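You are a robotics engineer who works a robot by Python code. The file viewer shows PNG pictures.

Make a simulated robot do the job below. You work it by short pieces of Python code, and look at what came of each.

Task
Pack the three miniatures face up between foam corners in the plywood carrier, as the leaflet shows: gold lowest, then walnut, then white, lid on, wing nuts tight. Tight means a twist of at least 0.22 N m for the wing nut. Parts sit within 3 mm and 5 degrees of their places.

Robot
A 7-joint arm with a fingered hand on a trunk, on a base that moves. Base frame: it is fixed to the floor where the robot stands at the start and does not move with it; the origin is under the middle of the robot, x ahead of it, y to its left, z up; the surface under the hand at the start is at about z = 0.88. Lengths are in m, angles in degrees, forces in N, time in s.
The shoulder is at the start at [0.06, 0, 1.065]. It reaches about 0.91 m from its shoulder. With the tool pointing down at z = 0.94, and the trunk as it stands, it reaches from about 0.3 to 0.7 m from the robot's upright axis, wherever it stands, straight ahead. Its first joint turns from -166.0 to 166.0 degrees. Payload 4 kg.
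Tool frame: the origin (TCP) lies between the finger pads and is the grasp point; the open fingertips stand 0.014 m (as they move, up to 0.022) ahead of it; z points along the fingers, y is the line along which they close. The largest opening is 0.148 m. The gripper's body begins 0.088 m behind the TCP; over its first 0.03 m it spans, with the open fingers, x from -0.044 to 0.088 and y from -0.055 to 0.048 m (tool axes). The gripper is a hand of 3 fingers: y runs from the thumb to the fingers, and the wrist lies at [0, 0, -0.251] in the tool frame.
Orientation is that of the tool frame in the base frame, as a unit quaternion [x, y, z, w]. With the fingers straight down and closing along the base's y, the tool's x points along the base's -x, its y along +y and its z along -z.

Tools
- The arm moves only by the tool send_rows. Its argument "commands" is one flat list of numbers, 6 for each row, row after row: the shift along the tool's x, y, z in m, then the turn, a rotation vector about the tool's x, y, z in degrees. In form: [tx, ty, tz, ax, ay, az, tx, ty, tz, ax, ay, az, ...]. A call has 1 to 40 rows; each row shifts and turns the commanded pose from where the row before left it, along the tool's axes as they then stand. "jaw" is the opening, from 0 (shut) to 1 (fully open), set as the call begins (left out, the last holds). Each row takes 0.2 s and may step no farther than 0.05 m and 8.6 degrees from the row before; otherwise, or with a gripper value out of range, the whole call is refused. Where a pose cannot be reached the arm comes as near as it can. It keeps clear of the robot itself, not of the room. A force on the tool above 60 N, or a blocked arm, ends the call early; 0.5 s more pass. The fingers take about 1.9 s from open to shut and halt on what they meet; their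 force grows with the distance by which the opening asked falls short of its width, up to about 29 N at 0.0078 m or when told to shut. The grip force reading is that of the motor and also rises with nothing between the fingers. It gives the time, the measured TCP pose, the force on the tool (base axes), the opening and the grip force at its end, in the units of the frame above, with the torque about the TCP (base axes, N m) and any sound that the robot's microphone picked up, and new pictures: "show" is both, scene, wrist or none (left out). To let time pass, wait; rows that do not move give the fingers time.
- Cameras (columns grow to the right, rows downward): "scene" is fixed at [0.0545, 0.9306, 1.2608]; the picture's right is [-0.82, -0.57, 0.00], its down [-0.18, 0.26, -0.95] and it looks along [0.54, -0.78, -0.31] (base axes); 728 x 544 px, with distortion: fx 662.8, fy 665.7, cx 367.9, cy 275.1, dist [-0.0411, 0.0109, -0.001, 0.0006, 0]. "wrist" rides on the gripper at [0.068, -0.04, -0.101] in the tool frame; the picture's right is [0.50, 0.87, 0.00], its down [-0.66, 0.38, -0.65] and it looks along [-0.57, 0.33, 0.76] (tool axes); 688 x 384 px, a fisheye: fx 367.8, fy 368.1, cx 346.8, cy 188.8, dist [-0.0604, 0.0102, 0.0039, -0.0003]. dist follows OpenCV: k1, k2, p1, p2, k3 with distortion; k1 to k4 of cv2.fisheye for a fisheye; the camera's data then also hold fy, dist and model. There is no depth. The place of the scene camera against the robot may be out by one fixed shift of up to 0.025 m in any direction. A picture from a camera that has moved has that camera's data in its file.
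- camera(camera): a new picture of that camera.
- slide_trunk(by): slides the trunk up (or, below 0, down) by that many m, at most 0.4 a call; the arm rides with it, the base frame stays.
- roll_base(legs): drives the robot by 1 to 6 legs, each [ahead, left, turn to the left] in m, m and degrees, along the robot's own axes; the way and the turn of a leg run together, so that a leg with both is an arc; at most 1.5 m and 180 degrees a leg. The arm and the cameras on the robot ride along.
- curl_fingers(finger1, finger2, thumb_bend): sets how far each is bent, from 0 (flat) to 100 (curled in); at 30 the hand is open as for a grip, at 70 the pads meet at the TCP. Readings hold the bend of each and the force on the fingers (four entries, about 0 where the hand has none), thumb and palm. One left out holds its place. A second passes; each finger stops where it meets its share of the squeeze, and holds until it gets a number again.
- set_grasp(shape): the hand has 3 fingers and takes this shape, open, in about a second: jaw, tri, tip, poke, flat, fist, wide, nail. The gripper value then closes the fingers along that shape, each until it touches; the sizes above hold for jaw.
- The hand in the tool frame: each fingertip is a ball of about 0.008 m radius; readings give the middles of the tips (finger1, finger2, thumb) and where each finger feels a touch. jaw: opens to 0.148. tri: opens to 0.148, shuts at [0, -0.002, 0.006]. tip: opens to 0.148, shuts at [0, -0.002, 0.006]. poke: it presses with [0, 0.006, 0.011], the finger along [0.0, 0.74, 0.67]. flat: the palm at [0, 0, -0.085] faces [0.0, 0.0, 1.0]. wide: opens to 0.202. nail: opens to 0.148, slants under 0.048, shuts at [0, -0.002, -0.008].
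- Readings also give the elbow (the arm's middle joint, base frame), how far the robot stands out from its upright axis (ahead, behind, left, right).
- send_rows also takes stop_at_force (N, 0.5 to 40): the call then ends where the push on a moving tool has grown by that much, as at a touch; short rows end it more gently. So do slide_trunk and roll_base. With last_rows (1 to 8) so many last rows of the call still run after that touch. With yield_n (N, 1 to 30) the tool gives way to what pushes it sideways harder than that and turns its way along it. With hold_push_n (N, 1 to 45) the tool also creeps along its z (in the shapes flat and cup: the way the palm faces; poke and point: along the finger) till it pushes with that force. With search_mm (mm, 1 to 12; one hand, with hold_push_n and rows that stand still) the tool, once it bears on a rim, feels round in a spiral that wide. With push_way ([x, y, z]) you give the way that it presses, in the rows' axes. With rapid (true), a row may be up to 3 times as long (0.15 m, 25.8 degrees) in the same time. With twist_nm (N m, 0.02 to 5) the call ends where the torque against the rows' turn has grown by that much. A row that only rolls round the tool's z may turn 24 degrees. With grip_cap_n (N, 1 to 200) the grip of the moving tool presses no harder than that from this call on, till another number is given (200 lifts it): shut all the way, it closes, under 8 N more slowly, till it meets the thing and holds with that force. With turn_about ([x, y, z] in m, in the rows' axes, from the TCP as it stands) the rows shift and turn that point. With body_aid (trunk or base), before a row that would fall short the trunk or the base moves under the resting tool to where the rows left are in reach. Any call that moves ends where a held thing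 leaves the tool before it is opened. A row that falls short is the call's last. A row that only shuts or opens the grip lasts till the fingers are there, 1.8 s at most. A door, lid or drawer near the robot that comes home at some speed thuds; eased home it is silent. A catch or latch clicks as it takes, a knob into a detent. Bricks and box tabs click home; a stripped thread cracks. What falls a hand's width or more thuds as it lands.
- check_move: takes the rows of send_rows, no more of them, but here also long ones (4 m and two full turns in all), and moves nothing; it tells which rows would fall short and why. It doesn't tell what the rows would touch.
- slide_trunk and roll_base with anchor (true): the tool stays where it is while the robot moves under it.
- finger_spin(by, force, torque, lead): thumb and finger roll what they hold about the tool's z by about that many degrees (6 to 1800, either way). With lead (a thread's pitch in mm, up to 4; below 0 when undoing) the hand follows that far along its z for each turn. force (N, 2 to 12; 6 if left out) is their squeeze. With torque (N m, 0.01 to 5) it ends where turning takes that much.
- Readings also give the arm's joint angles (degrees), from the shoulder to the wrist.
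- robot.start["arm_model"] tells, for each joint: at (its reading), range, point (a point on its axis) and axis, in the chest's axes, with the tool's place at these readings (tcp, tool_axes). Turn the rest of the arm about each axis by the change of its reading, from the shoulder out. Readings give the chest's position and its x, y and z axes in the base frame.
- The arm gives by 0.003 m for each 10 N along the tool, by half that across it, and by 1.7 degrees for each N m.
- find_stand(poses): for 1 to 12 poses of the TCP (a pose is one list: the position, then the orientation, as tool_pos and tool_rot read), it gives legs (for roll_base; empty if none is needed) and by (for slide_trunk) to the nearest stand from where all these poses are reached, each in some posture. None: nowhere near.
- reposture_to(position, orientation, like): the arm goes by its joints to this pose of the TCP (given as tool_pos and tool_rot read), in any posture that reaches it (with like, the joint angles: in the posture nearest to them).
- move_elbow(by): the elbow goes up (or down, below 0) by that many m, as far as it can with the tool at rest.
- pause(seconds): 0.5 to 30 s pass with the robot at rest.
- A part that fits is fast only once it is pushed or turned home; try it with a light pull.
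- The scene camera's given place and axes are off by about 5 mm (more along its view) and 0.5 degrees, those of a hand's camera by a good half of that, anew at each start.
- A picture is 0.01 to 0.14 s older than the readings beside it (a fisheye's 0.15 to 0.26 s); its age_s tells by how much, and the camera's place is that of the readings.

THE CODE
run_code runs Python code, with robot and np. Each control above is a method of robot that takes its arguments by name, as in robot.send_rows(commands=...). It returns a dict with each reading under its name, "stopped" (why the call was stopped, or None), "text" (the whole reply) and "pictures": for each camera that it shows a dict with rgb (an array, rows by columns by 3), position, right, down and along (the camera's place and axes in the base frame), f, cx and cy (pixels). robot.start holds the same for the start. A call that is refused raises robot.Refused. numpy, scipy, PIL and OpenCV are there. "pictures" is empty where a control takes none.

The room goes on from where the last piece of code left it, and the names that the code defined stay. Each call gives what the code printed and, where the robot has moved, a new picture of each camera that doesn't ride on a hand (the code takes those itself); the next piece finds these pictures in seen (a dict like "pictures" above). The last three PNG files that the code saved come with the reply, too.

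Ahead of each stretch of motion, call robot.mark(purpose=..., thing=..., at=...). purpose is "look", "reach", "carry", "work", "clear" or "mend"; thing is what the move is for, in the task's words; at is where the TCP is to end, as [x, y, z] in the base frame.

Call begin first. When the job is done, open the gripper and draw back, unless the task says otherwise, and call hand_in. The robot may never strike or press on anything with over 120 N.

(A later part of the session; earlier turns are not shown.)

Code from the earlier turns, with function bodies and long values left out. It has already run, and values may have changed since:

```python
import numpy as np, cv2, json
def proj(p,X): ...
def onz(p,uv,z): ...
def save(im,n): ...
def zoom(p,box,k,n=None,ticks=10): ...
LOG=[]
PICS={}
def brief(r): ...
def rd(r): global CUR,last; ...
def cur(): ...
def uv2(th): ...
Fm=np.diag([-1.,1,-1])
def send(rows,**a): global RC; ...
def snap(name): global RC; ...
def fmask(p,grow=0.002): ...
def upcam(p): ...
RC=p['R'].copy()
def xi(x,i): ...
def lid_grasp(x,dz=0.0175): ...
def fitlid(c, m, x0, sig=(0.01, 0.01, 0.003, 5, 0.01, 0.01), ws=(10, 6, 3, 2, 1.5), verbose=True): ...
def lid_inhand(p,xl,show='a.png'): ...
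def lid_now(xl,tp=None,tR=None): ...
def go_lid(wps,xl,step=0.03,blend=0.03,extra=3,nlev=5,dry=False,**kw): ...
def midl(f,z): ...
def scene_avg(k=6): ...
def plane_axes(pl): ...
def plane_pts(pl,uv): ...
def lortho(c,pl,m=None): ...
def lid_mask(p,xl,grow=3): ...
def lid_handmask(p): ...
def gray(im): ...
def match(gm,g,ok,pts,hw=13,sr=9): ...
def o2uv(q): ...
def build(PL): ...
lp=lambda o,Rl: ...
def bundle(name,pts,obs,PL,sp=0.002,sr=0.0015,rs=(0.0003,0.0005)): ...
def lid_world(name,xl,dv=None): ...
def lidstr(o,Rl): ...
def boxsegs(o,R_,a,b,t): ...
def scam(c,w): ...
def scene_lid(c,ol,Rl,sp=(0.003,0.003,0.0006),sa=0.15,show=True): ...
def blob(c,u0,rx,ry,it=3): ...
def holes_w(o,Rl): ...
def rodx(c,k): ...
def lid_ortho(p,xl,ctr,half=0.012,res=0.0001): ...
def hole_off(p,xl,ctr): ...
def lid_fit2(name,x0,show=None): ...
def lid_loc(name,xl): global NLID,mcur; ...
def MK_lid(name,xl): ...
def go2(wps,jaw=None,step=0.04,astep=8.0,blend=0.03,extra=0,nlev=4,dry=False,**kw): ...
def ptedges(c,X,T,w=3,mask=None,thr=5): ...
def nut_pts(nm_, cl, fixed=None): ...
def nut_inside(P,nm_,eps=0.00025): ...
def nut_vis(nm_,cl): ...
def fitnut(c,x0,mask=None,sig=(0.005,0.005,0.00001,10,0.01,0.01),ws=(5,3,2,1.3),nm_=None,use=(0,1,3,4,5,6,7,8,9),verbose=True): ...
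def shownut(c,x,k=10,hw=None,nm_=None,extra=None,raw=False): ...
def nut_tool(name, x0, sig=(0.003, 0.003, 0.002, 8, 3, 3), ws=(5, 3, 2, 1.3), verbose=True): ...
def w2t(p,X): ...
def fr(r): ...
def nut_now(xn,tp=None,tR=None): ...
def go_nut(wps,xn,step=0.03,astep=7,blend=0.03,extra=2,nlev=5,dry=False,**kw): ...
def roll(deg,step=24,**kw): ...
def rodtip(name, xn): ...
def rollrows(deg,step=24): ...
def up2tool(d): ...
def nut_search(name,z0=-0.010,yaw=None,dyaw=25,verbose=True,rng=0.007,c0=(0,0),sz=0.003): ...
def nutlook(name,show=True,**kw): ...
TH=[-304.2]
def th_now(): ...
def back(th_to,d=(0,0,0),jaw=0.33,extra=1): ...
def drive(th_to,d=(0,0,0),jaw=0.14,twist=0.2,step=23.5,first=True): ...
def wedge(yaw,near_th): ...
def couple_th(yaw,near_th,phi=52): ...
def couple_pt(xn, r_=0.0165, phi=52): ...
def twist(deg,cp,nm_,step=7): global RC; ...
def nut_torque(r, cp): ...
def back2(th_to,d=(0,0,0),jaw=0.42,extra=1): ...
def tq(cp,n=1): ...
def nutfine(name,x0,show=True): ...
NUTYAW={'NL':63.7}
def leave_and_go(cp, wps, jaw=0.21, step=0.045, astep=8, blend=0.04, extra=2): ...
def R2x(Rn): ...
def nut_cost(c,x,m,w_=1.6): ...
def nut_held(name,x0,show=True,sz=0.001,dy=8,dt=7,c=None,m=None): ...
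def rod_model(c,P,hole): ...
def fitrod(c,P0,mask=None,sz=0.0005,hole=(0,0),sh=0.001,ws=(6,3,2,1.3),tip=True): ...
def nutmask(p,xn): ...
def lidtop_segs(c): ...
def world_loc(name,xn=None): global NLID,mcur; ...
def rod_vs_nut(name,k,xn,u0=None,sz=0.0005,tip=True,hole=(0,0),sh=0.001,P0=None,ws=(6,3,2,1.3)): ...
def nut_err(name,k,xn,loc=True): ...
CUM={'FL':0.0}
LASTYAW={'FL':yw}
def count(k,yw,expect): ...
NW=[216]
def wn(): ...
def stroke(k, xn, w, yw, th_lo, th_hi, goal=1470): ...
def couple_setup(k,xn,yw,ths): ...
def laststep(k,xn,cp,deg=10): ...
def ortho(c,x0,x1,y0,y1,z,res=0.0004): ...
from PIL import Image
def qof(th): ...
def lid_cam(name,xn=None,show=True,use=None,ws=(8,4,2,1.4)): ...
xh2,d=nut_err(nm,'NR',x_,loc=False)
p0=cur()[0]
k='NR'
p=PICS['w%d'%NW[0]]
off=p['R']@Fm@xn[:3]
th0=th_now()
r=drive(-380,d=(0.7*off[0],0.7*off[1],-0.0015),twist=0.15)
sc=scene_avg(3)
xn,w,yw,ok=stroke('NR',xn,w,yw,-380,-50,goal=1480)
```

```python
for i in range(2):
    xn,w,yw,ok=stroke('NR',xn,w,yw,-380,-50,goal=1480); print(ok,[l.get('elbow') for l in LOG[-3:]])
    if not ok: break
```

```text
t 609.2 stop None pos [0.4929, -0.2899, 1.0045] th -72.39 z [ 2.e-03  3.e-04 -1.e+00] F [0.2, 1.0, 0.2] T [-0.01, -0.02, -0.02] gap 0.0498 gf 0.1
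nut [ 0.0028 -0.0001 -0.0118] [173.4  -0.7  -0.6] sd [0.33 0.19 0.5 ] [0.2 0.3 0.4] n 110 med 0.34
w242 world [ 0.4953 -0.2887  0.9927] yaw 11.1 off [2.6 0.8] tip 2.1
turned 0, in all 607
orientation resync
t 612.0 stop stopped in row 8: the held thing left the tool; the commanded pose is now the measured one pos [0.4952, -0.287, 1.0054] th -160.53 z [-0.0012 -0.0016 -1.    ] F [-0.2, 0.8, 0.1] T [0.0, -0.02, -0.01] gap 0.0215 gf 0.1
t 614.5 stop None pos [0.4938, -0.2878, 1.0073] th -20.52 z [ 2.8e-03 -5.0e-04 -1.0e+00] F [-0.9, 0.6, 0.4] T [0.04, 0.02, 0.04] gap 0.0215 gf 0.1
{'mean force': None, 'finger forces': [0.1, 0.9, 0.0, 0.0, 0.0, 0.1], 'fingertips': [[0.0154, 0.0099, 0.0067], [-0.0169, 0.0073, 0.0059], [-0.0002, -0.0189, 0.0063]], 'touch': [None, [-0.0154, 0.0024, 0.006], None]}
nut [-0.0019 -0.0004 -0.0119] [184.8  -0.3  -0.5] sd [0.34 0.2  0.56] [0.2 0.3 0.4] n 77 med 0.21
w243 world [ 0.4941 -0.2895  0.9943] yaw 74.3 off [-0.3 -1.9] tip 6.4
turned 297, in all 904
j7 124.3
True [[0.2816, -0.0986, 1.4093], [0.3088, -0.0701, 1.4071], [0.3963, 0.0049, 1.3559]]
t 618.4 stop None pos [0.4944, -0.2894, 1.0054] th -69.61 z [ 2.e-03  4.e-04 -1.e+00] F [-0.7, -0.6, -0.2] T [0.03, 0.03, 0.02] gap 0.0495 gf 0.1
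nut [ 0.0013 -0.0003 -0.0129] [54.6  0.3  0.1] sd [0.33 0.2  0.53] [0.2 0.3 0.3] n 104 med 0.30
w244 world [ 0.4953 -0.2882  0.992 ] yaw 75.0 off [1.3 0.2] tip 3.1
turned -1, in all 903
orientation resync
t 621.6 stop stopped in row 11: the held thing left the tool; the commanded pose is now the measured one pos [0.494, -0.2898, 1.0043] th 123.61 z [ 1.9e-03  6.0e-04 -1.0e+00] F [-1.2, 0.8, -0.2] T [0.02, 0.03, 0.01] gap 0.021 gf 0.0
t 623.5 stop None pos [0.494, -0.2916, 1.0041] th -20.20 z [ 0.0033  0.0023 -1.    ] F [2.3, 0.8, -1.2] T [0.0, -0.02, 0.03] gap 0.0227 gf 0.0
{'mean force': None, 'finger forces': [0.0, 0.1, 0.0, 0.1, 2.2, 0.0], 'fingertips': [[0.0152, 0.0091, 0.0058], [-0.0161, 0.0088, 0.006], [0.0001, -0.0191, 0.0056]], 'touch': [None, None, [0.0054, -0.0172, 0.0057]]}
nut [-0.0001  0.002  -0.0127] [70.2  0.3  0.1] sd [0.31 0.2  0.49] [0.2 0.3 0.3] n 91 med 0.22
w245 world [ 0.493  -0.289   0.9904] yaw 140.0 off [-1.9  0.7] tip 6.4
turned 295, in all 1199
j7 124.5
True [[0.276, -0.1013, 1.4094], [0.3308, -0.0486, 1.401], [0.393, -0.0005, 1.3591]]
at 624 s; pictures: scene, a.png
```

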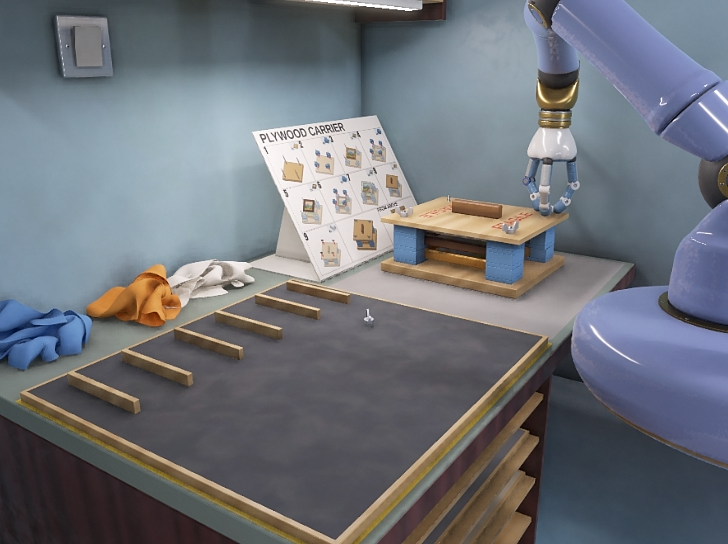

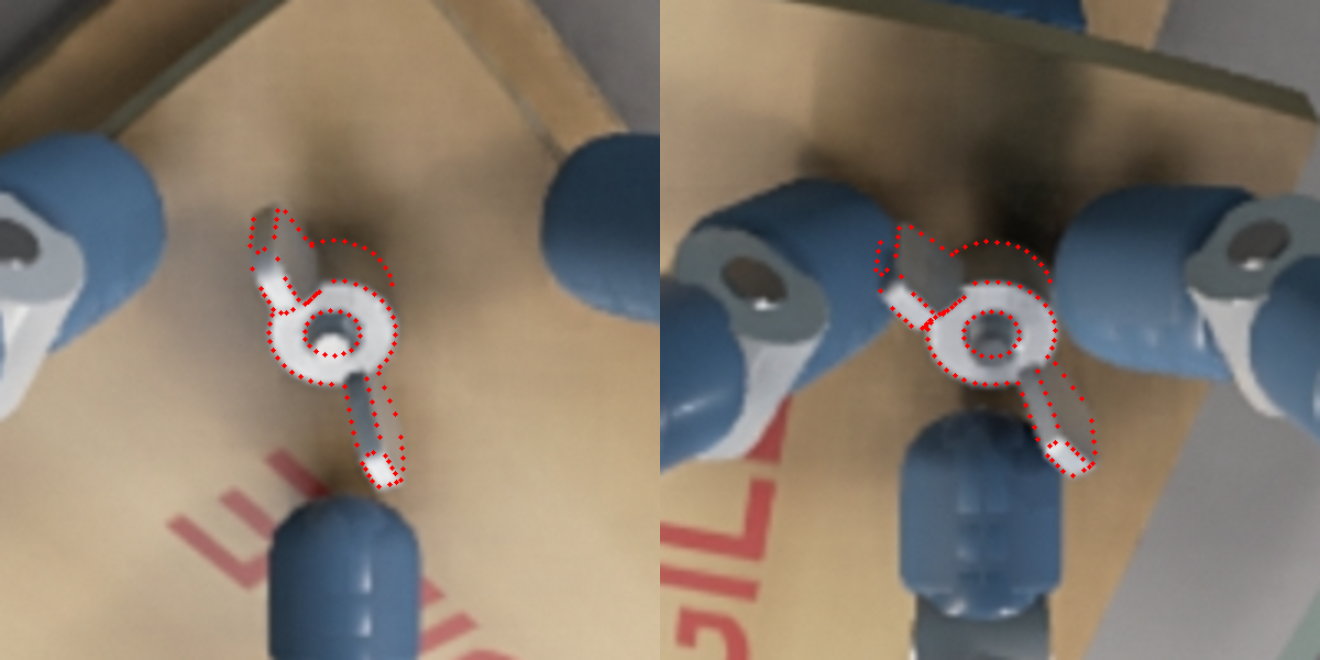

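```python
xn,w,yw,ok=stroke('NR',xn,w,yw,-380,-50,goal=1480); print(ok,th_now(),last['wrist_torque'],nut_torque(last,xn[:2]))
print([couple_th(yw,t) for t in(-100,-160,-220)],[(yw-couple_th(yw,t)-90)%180 for t in(-100,-160,-220)])
```

```text
t 627.5 stop None pos [0.4908, -0.2895, 1.0038] th -63.87 z [ 0.0034  0.0029 -1.    ] F [-0.4, -0.3, 1.2] T [0.02, -0.03, 0.03] gap 0.0506 gf 0.1
nut [ 0.0013 -0.0018 -0.0114] [112.3  -0.3   0.8] sd [0.18 0.11 0.28] [0.3 0.4 0.3] n 110 med 0.25
w246 world [ 0.4942 -0.2903  0.992 ] yaw 138.5 off [ 2. -1.] tip 4.0
turned 1, in all 1200
orientation resync
t 630.3 stop stopped in row 8: the held thing left the tool; the commanded pose is now the measured one pos [0.494, -0.288, 1.0044] th -162.85 z [ 5.6e-03  8.0e-04 -1.0e+00] F [0.3, -0.7, 0.4] T [-0.01, 0.01, -0.02] gap 0.0215 gf 0.0
t 632.6 stop None pos [0.4932, -0.2911, 1.0066] th -6.49 z [ 1.130e-02 -6.000e-04 -9.999e-01] F [2.2, -5.8, -0.9] T [0.0, 0.0, 0.11] gap 0.0206 gf 0.0
{'mean force': None, 'finger forces': [6.4, 0.0, 0.0, 0.0, 0.2, 0.0], 'fingertips': [[0.0182, 0.0074, 0.0062], [-0.0168, 0.0092, 0.0062], [-0.0001, -0.0179, 0.0063]], 'touch': [[0.0142, 0.0116, 0.0062], None, None]}
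nut [-0.      0.003  -0.0139] [136.2   0.2  -0.2] sd [0.29 0.18 0.45] [0.4 0.4 0.4] n 77 med 0.24
w247 world [ 0.4918 -0.2896  0.9911] yaw 39.8 off [-2.8  0.3] tip 0.5
turned 279, in all 1479
j7 112.4
True -365.9199430646368 [0.0, 0.0, 0.11] 0.09351670427279143
[np.float64(-118.15668515375236), np.float64(-178.15668515375236), np.float64(-238.15668515375236)] [np.float64(68.0), np.float64(128.0), np.float64(8.0)]
at 633 s; pictures: scene, a.png
```

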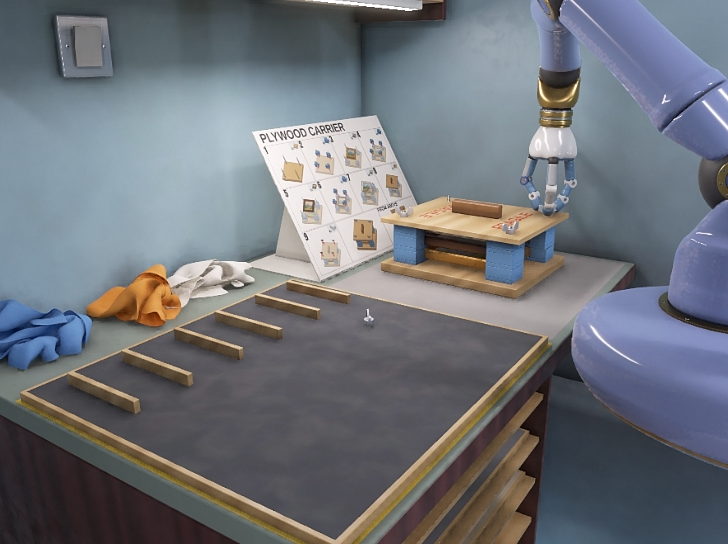

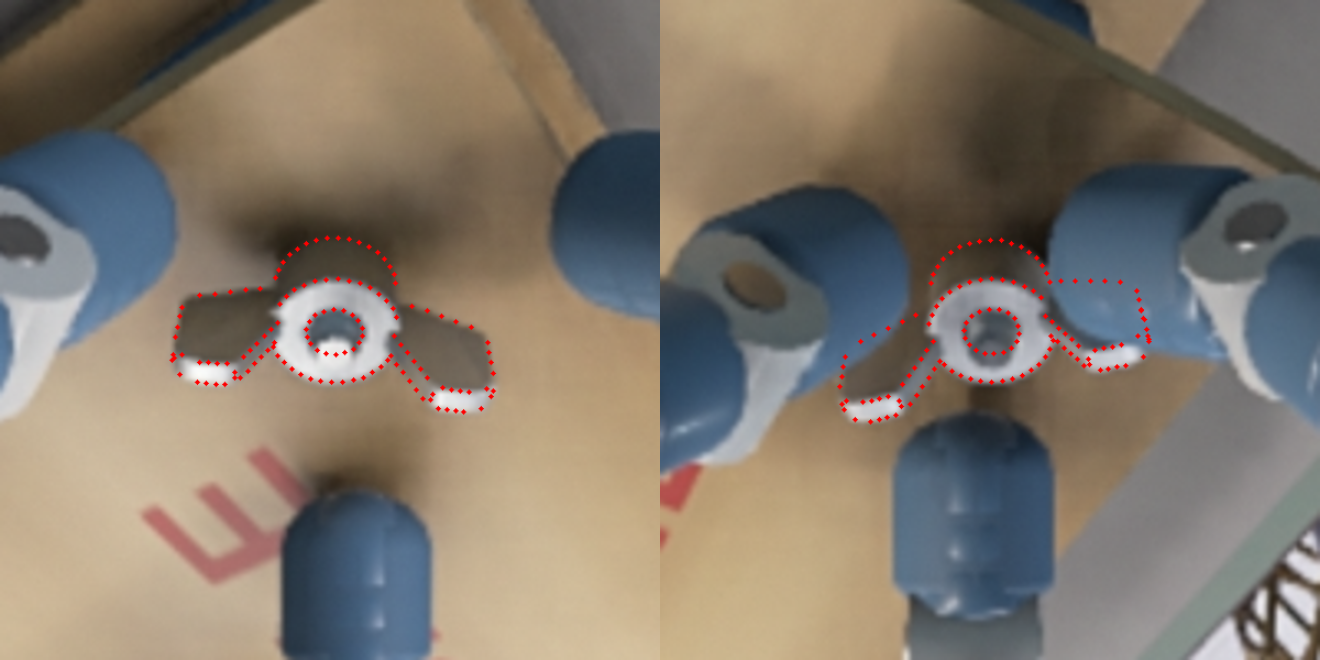

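```python
ths=couple_th(yw,-235)
xn,cp=couple_setup('NR',xn,yw,ths)
cu=upcam(PICS['w%d'%NW[0]]); save(np.hstack([shownut(cu,xn,hw=100),shownut(cu,xn,hw=100,raw=True)]),'a.png'); print(xn[:3]-np.r_[cp,0])
```

```text
t 634.9 stop None pos [0.492, -0.287, 1.0057] th 121.94 z [ 0.0038  0.0011 -1.    ] F [0.4, 0.2, 0.2] T [-0.02, -0.01, 0.02] gap 0.0537 gf 0.0
nut [-0.0011  0.005  -0.0133] [10.7 -0.3  0.1] sd [0.32 0.22 0.52] [0.2 0.3 0.4] n 97 med 0.27
w248 world [ 0.4946 -0.29    0.9905] yaw 42.6 off [ 3.6 -3.6] tip -1.5
turned -3, in all 1476
idle finger at 150 [ 0.00714471 -0.004125  ]
t 636.0 stop None pos [0.5022, -0.291, 1.0047] th 121.43 z [ 0.0052  0.0035 -1.    ] F [-0.6, -0.7, 0.2] T [0.02, 0.02, -0.04] gap 0.0197 gf 5.2
{'mean force': None, 'finger forces': [0.1, 1.0, 0.0, 0.1, 0.5, 0.0], 'fingertips': [[0.0142, 0.0076, 0.0043], [-0.0131, 0.008, 0.0039], [-0.0007, -0.0155, 0.0052]], 'touch': [None, [-0.0116, 0.003, 0.0076], [-0.0019, -0.0106, 0.0081]]}
nut [ 0.0069 -0.0024 -0.0117] [ 8.3  0.2 -0.4] sd [0.47 0.25 0.66] [0.2 0.3 0.4] n 70 med 0.25
w249 world [ 0.4949 -0.2919  0.9922] yaw 39.9 off [-7.1 -1.6] tip -1.3
turned 3, in all 1479
[-0.00020474  0.00173471 -0.01165479]
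at 636 s; pictures: scene, a.png
```

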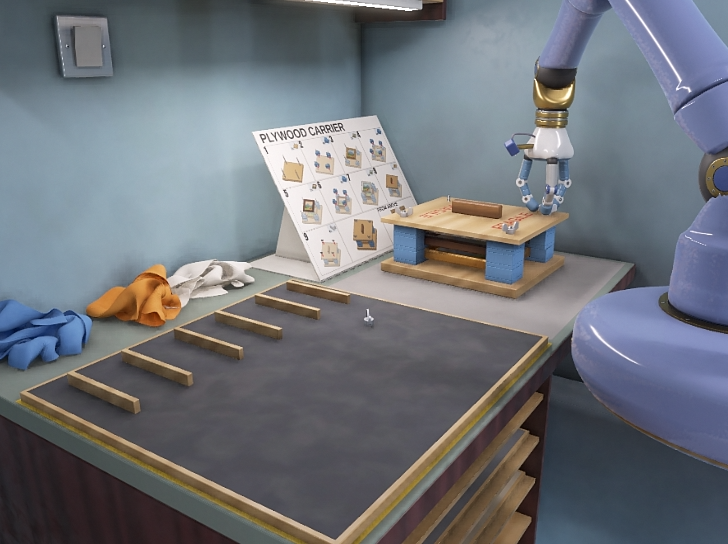

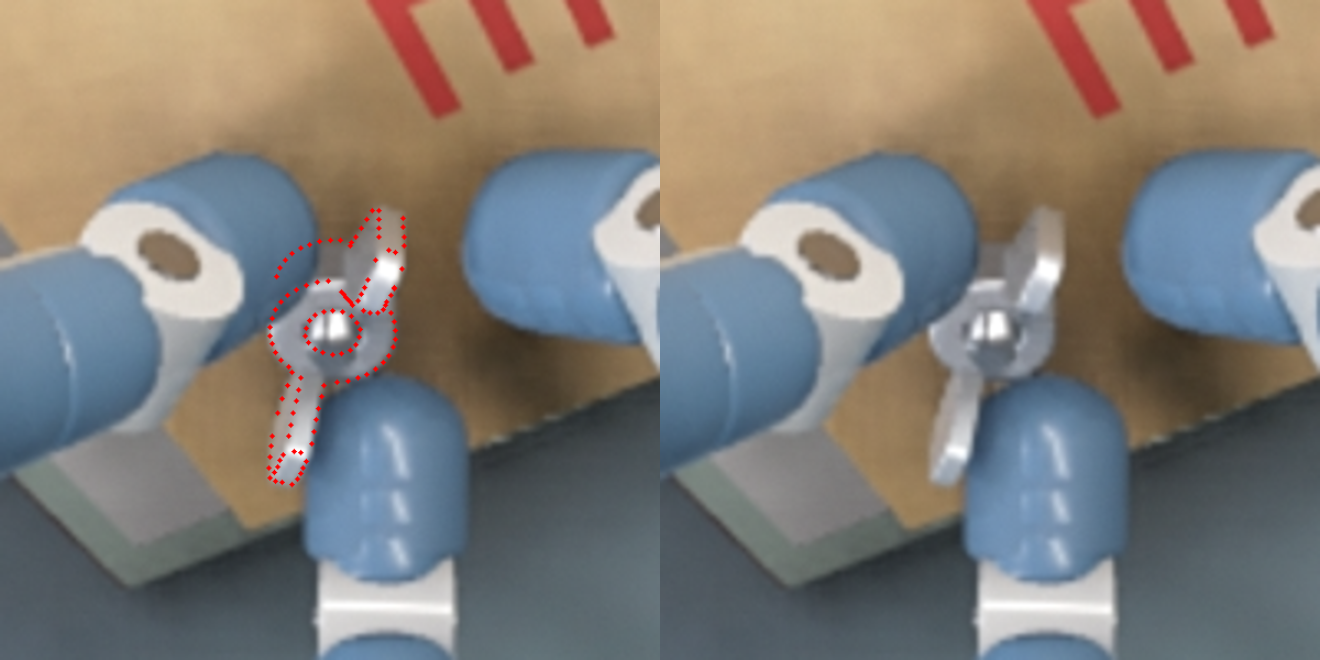

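```python
cp=np.array([0.0070,-0.0032])
r=twist(135,cp,0.29,step=7); print('about nut %.3f'%nut_torque(r,cp))
xn,yw=nutfine(wn(),xn+[0,0,0,33,0,0]); count('NR',yw,70)
cu=upcam(PICS['w%d'%NW[0]]); save(np.hstack([shownut(cu,xn,hw=80),shownut(cu,xn,hw=80,raw=True)]),'a.png')
```

```text
orientation resync
t 641.6 stop stopped in row 15: the torque grew by the amount asked; the commanded pose is now the measured one pos [0.4939, -0.2979, 1.0038] th 27.32 z [ 0.0073  0.012  -0.9999] F [-1.3, 1.5, 0.5] T [0.06, 0.01, 0.21] gap 0.0181 gf 2.0
{'mean force': None, 'finger forces': [0.0, 5.6, 0.0, 0.1, 6.8, 0.0], 'fingertips': [[0.0119, 0.0073, 0.0044], [-0.0056, 0.0109, 0.0029], [-0.0003, -0.0184, 0.0054]], 'touch': [None, [-0.0157, 0.0103, 0.0002], [0.0041, -0.0153, 0.0067]]}
hand turned 94
about nut 0.201
w250 nut in hand [  9.3  -0.3 -11.9] 36.3 world yaw 153.7 tips along/across [(-12.6, 18.7), (3.6, 11.2), (-18.0, -9.3)]
turned 66, in all 1545
at 642 s; pictures: scene, a.png
```

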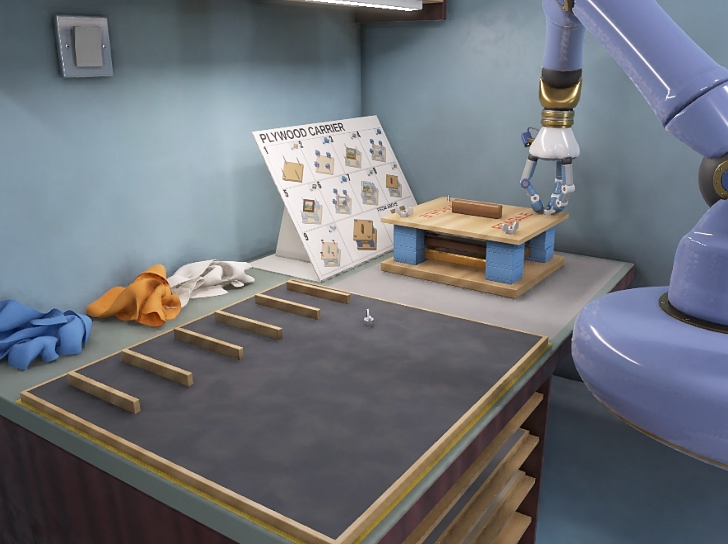

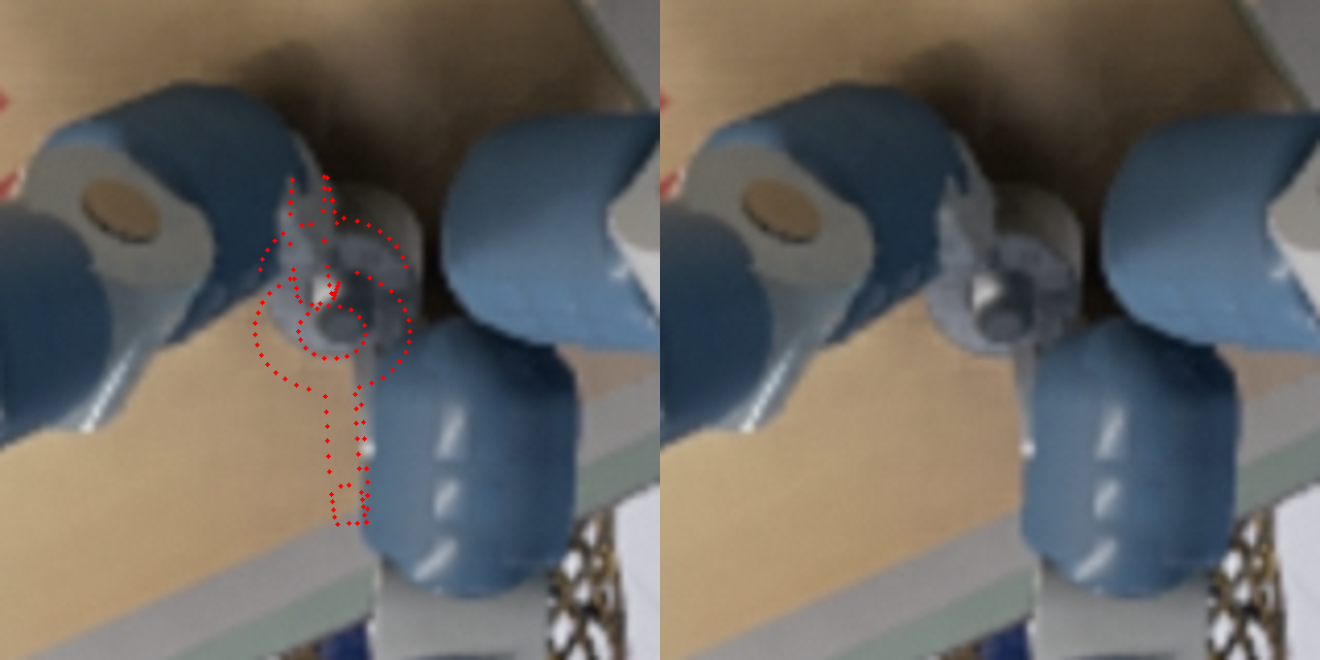

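```python
nm='w%d'%NW[0]; p=PICS[nm]; cu=upcam(p)
br=lambda im:np.clip(255*(im/255.)**0.7,0,255).astype(np.uint8)
a=np.vstack([br(PICS['w249']['rgb']),br(p['rgb'])]); b=np.vstack([br(PICS['w227']['rgb']),br(PICS['w228']['rgb'])]); save(np.hstack([a,b]),'b.png')
u=proj(cu,xn[None,:3])[0]+[12/4.125,-37/4.125]; q=np.ravel(onz(cu,u,-0.0118)); print(q)
x_=fitnut(cu,np.r_[q,40,0,0],fmask(p,grow=-0.0015),sig=(0.002,0.002,0.0005,8,0.5,0.5),ws=(2.5,1.5,1.2))
cu2=dict(cu); cu2['rgb']=br(cu['rgb']); save(np.hstack([shownut(cu2,x_,hw=60),shownut(cu2,x_,hw=60,raw=True)]),'a.png')
for l in LOG[-1:]+[l for l in LOG if 560<l.get('time_s',0)<574]: print(l['time_s'],l['bend'],l['fingertips'],l['finger forces'],l['wrist_torque'],l['touch'] if 'touch' in l else '')
```

```text
[ 0.00476159 -0.00153385 -0.0118    ]
nut [ 0.0049 -0.0016 -0.0117] [37.7 -0.  -0.3] sd [0.29 0.17 0.42] [0.3 0.4 0.4] n 47 med 0.38
641.6 [67.0, 70.0, 65.0] [[0.0119, 0.0073, 0.0044], [-0.0056, 0.0109, 0.0029], [-0.0003, -0.0184, 0.0054]] [0.0, 5.6, 0.0, 0.1, 6.8, 0.0] [0.06, 0.01, 0.21] [None, [-0.0157, 0.0103, 0.0002], [0.0041, -0.0153, 0.0067]]
562.4 [62.0, 62.0, 65.0] [[0.0178, 0.0113, 0.0063], [-0.0197, 0.0091, 0.0067], [0.0004, -0.0179, 0.0056]] [0.0, 0.0, 0.0, 0.0, 0.0, 0.0] [0.05, -0.03, -0.02] 
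564.3 [64.0, 64.0, 65.0] [[0.0188, 0.0072, 0.0063], [-0.0151, 0.009, 0.0065], [0.0004, -0.0179, 0.0056]] [6.2, 0.0, 0.0, 0.0, 0.1, 0.1] [-0.02, -0.04, 0.1] [[0.0141, 0.0112, 0.0067], None, None]
566.7 [56.0, 56.0, 56.0] [[0.0295, 0.0182, 0.0053], [-0.0299, 0.0159, 0.006], [-0.0001, -0.0342, 0.0056]] [0.0, 0.0, 0.0, 0.1, 0.0, 0.0] [-0.01, -0.03, -0.03] 
567.7 [66.0, 66.0, 65.0] [[0.0137, 0.008, 0.0053], [-0.0132, 0.0082, 0.0048], [-0.0002, -0.0169, 0.0058]] [0.0, 0.2, 0.0, 0.0, 0.8, 0.0] [0.01, 0.0, 0.01] [None, None, [-0.0021, -0.0097, 0.0084]]
572.0 [66.0, 65.0, 65.0] [[0.014, 0.0073, 0.0063], [-0.0139, 0.0099, 0.0064], [-0.0002, -0.0169, 0.0058]] [0.0, 8.8, 0.0, 0.0, 10.0, 0.0] [0.02, 0.02, 0.25] [None, [-0.0189, 0.0055, 0.0042], [0.0034, -0.0129, 0.0061]]
572.8 [66.0, 65.0, 65.0] [[0.014, 0.0073, 0.0063], [-0.0139, 0.0099, 0.0064], [-0.0002, -0.0169, 0.0058]] [0.0, 11.2, 0.0, 0.0, 12.5, 0.1] [0.07, 0.0, 0.32] [None, [-0.0189, 0.0073, 0.0018], [0.0029, -0.0138, 0.0057]]
at 642 s; pictures: b.png, a.png
```

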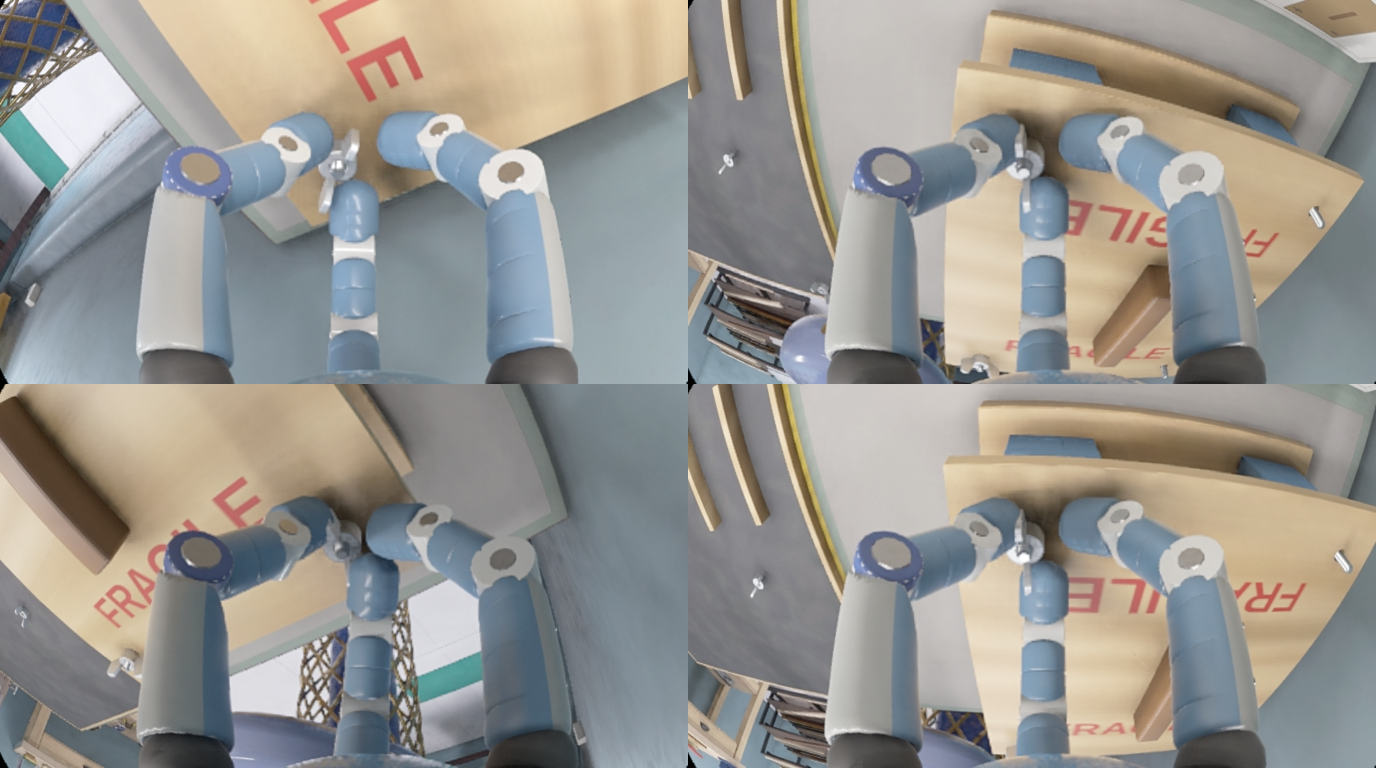

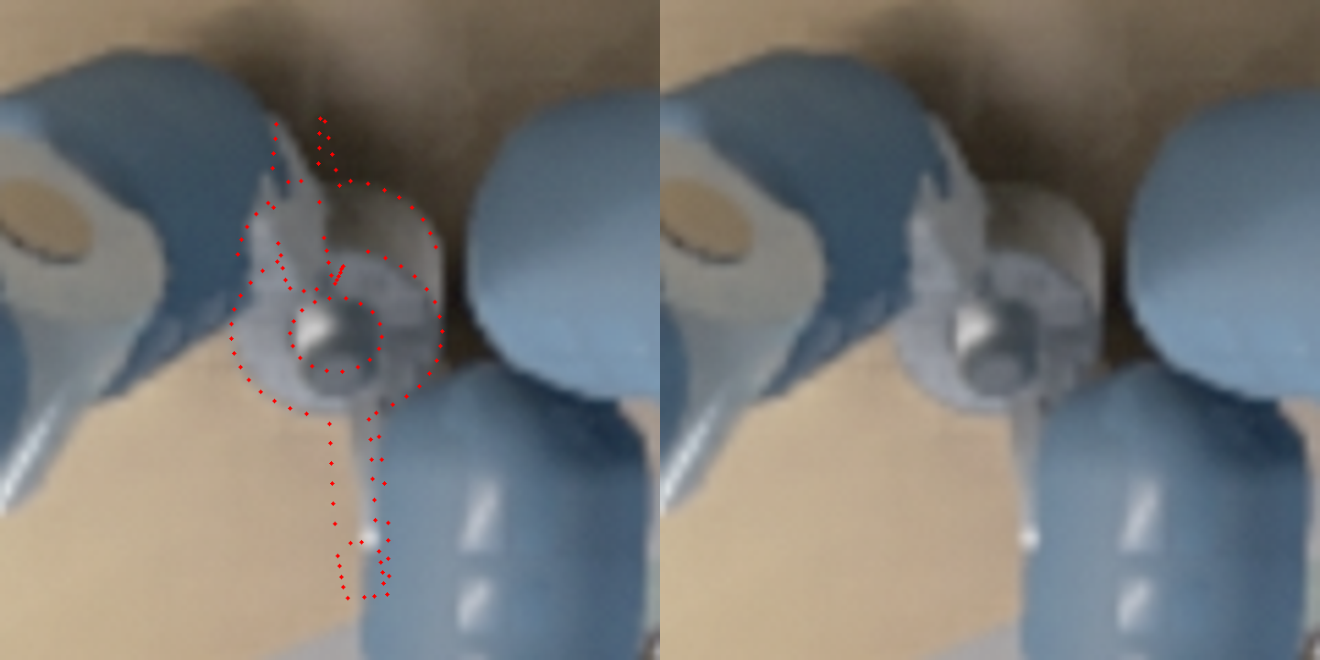

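```python
xn=np.r_[0.0049,-0.0016,-0.0117,47,0,0]; LASTYAW['NR']=(47+27.32+90)%180; CUM['NR']=1534; cp=xn[:2].copy()
r=send([0,0,0,0,0,5.5]*2+[0.0]*12,turn_about=up2tool([cp[0],cp[1],0])); th_now(); brief(r); fr(r); print('about nut %.3f'%nut_torque(r,cp),r['bend'],r['text'].split('\n')[-1])
p=snap(wn()); cu=upcam(p); cu2=dict(cu); cu2['rgb']=br(cu['rgb']); save(np.hstack([shownut(cu2,xn,hw=60),shownut(cu2,xn,hw=60,raw=True)]),'a.png')
```

```text
t 642.5 stop None pos [0.4921, -0.2965, 1.0049] th 16.35 z [ 0.0084  0.0112 -0.9999] F [-2.0, 2.5, 3.1] T [0.09, -0.04, 0.35] gap 0.0162 gf 1.4
{'mean force': [-2.81, 3.21, 2.99], 'finger forces': [0.0, 8.3, 0.0, 0.0, 11.1, 0.0], 'fingertips': [[0.0136, 0.008, 0.0049], [-0.0038, 0.0133, 0.0028], [0.0008, -0.0196, 0.0069]], 'touch': [None, [-0.0125, 0.0121, -0.0001], [0.0034, -0.0158, 0.0071]]}
about nut 0.339 [66.0, 70.0, 65.0] chest axes: [[1.0, -0.0017, 0.0003], [0.0017, 1.0, -0.0004], [-0.0003, 0.0004, 1.0]]
at 643 s; pictures: scene, a.png
```

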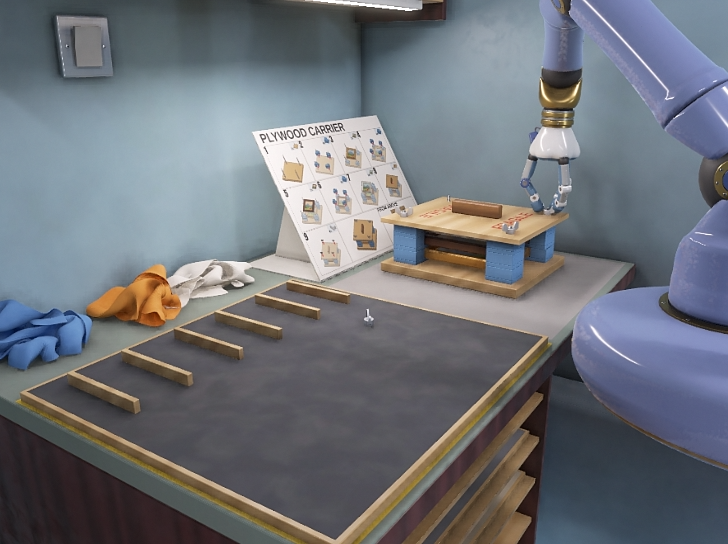

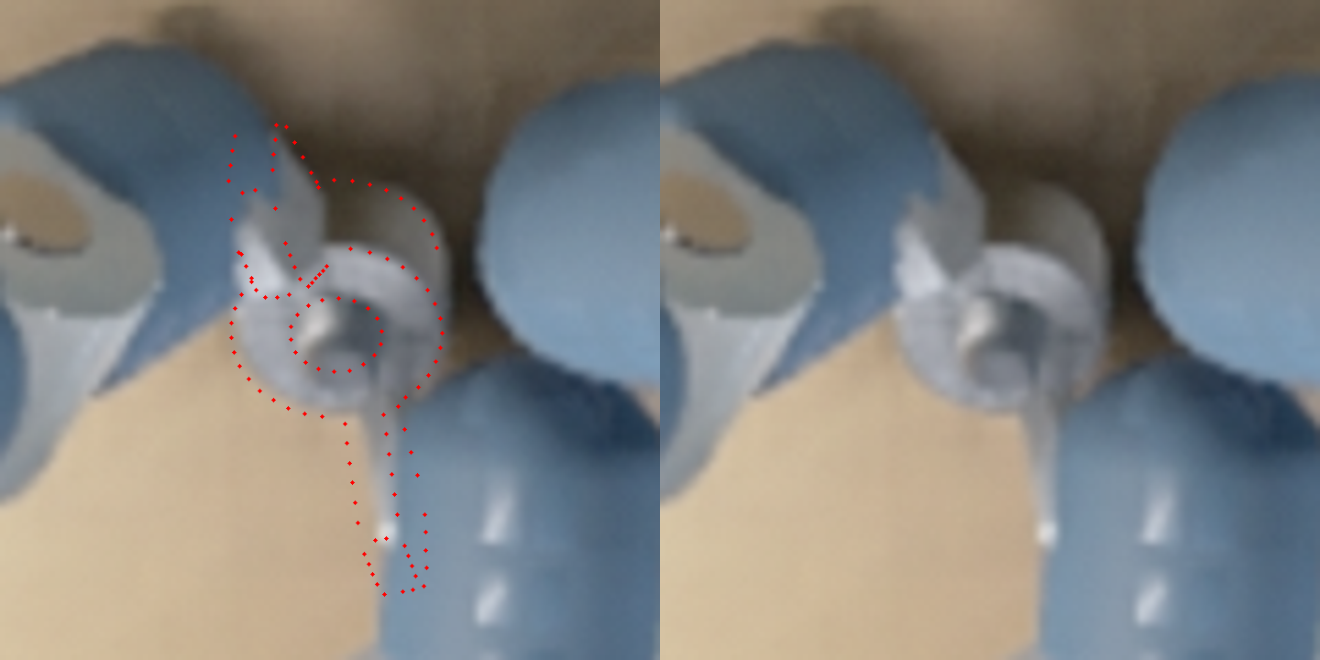

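```python
NUTYAW['NR']=154.4
thp=-228.4; tN=np.array([0.5955,0.172,0])-0.0082*uv2(thp)
robot.mark(purpose='reach',thing='fourth wing nut',at=[float(tN[0]),float(tN[1]),0.910])
print(th_now())
r=leave_and_go(cp,[(0.518,-0.20,1.048,-296),(0.56,-0.01,1.04,-262),(tN[0]-0.004,tN[1]-0.012,0.965,-233),(tN[0],tN[1],0.932,thp)],jaw=0.42)
if r:
    print(r['joint angles']); fr(r)
    xn,w,yw=nutlook(wn(),z0=0.8968-r['tool_pos'][2],c0=(0,-0.008),yaw=90,dyaw=15,rng=0.008)
    save(PICS['w%d'%NW[0]]['rgb'],'b.png')
```

```text
-343.6345555854065
t 646.9 stop None pos [0.6056, 0.1619, 0.9325] th 130.96 z [-5.0e-04 -4.4e-03 -1.0e+00] F [0.4, 0.6, 0.2] T [0.0, -0.01, -0.01] gap 0.0624 gf 0.1
[-27.7, 39.4, -20.3, 98.3, 17.6, 45.5, 48.1]
{'mean force': [0.18, 0.18, -0.17], 'finger forces': [0.1, 0.1, 0.1, 0.0, 0.1, 0.1], 'fingertips': [[0.033, 0.0192, 0.0061], [-0.0339, 0.0204, 0.0058], [0.0, -0.0393, 0.0065]], 'touch': None}
nut [ 0.0051 -0.0117 -0.0363] [90.3 -0.1  0.2] sd [0.26 0.11 0.46] [0.3 0.4 0.3] n 104 med 0.19
w252 world [0.5939 0.1686 0.8959] yaw 131.4 off [-11.5   5.2] tip 0.2
at 647 s; pictures: scene, a.png, b.png
```

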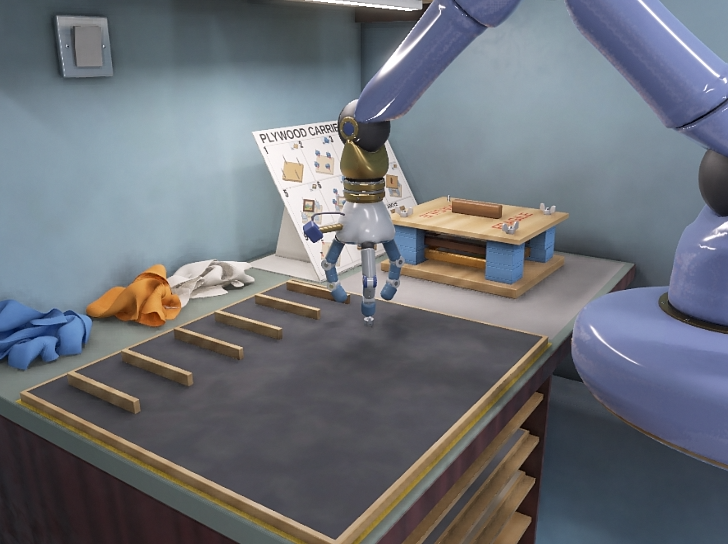

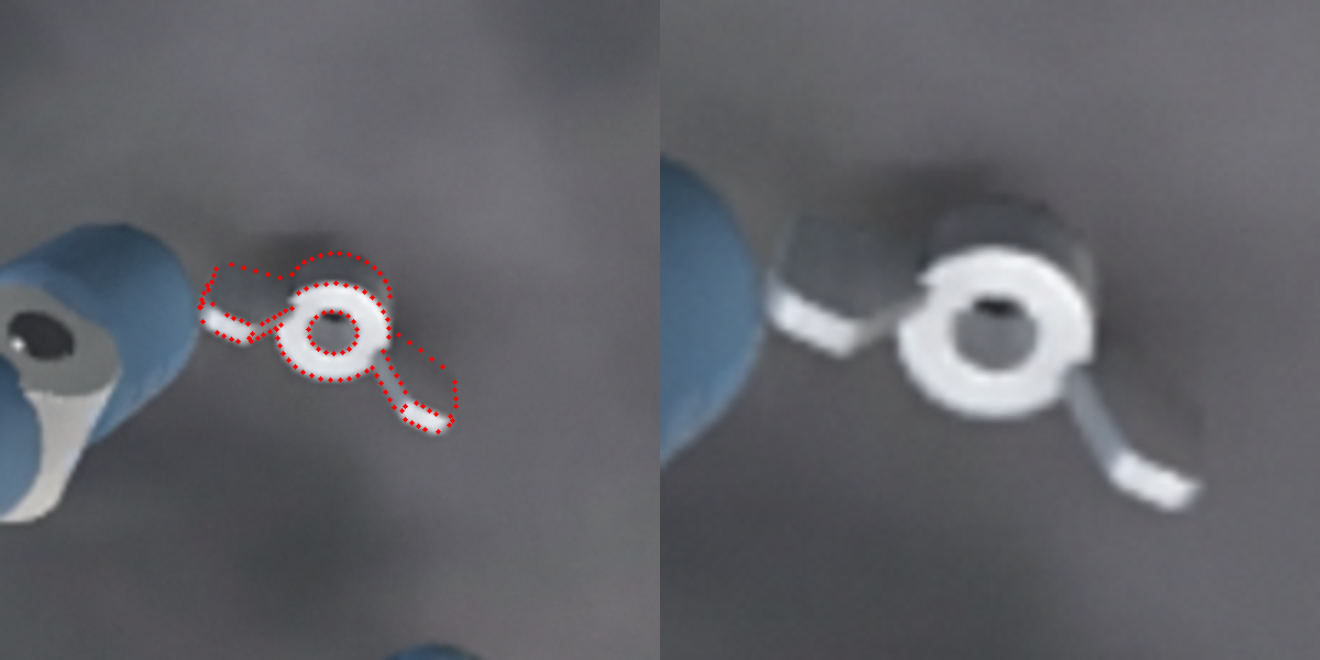

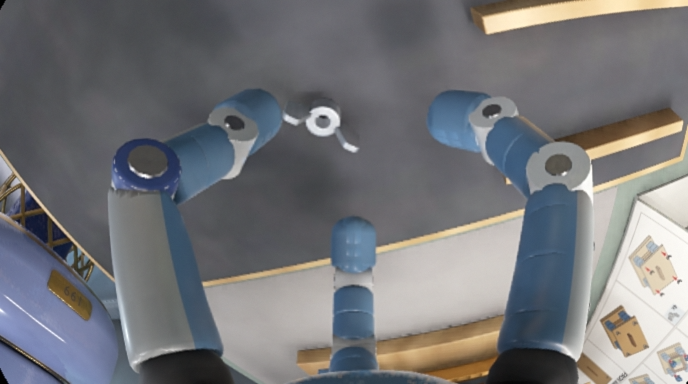

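```python
rd(robot.curl_fingers(finger1=65,finger2=65)); fr(last)
d=np.array([0.0049,-0.0036,-0.0222])
rows=up2tool(d*[0.8,0.8,0.42])+[0,0,0]+up2tool(d*[0.2,0.2,0.38])+[0,0,0]+up2tool(d*[0,0,0.20])+[0,0,0]+[0.0]*12
r=send(rows); brief(r); fr(r)
xn,w,yw=nutlook(wn(),z0=-0.0134,c0=(0,-0.008),yaw=90,dyaw=9,rng=0.004)
```

```text
{'mean force': [-0.27, -0.4, 0.06], 'finger forces': [0.0, 0.0, 0.0, 0.0, 0.1, 0.0], 'fingertips': [[0.0207, 0.012, 0.0066], [-0.0207, 0.0126, 0.0071], [0.0, -0.0393, 0.0065]], 'touch': None}
t 649.4 stop None pos [0.5992, 0.1636, 0.9088] th 130.86 z [ 2.0e-04 -6.3e-03 -1.0e+00] F [-0.3, 0.0, 0.1] T [-0.03, -0.02, 0.01] gap 0.0353 gf 0.2
{'mean force': [-0.1, -0.01, -0.5], 'finger forces': [0.0, 0.1, 0.1, 0.1, 0.0, 0.1], 'fingertips': [[0.0154, 0.0088, 0.0055], [-0.0148, 0.0089, 0.0065], [0.0, -0.0393, 0.0065]], 'touch': None}
nut [-0.0004 -0.0067 -0.0126] [90.6  0.  -0. ] sd [0.24 0.13 0.39] [0.3 0.4 0.3] n 95 med 0.15
w253 world [0.5939 0.169  0.8969] yaw 131.5 off [-4.1  5.2] tip 6.4
at 649 s; pictures: scene, a.png
```

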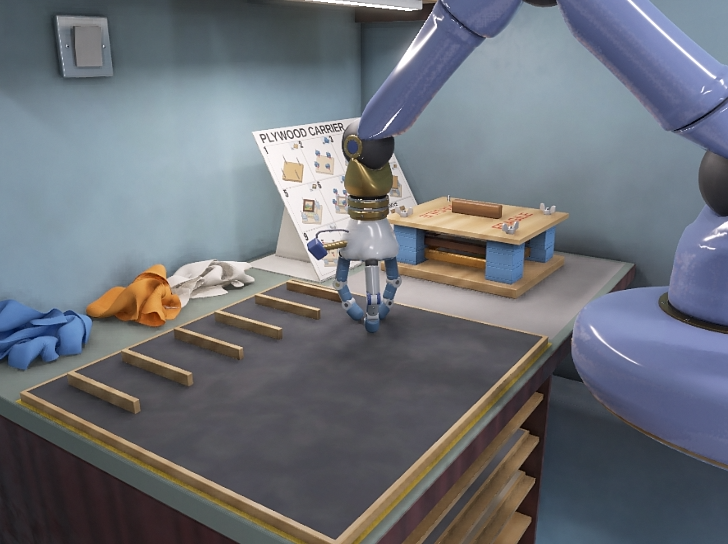

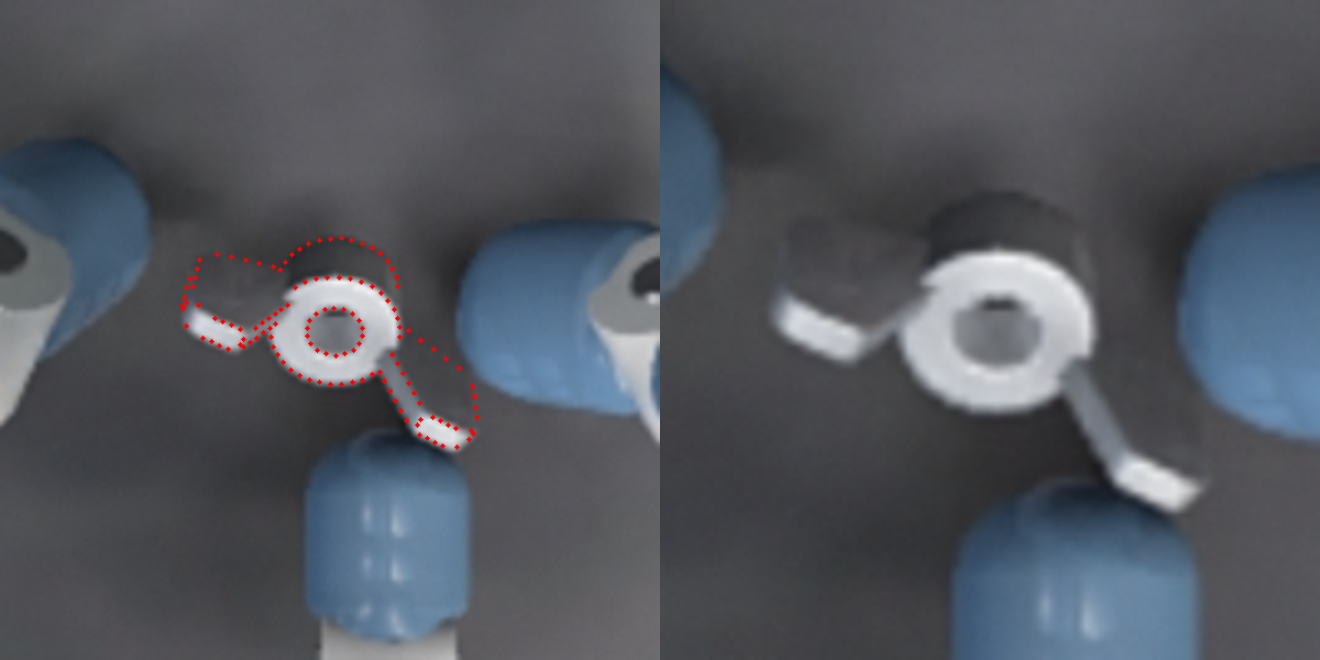

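```python
r=send(up2tool([-0.0003,0.0019,0])+[0,0,0]+[0.0]*6); brief(r)
xn,w,yw=nutlook(wn(),z0=-0.0126,c0=(0,-0.008),yaw=90,dyaw=9,rng=0.003)
if abs(xn[0])<0.0018 and -0.0105<xn[1]<-0.0074 and -0.0142<xn[2]<-0.0113:
    rd(robot.curl_fingers(finger1=71.3,finger2=71.3)); fr(last); print(last['bend'])
    xh=nut_held(wn(),xn.copy()); print(xh.round(4))
```

```text
t 650.0 stop None pos [0.6011, 0.161, 0.9087] th 130.86 z [-5.0e-04 -4.4e-03 -1.0e+00] F [0.1, 0.8, -0.4] T [-0.03, 0.03, 0.02] gap 0.0353 gf 0.1
nut [-0.0005 -0.0078 -0.0115] [90.5 -0.  -0.1] sd [0.2  0.11 0.32] [0.3 0.3 0.3] n 102 med 0.16
w254 world [0.5961 0.166  0.8973] yaw 131.5 off [-4.7  6.2] tip 6.4
{'mean force': [-0.11, -0.27, 0.22], 'finger forces': [4.2, 4.2, 0.0, 0.1, 0.0, 0.1], 'fingertips': [[0.0071, 0.0028, 0.0062], [-0.0067, 0.0031, 0.0064], [0.0, -0.0393, 0.0065]], 'touch': [[0.0022, 0.0033, 0.0063], [-0.0008, 0.0031, 0.0064], None]}
[70.0, 70.0, 53.0]
nut [-0.0026 -0.0081 -0.0109] [104.1   4.8  -8.6] sd [0.41 0.19 0.7 ] [0.8 0.7 0.9] n 37 med 0.56
[-2.600000e-03 -8.100000e-03 -1.090000e-02  1.040798e+02  4.819000e+00
 -8.566700e+00]
at 651 s; pictures: scene, a.png
```

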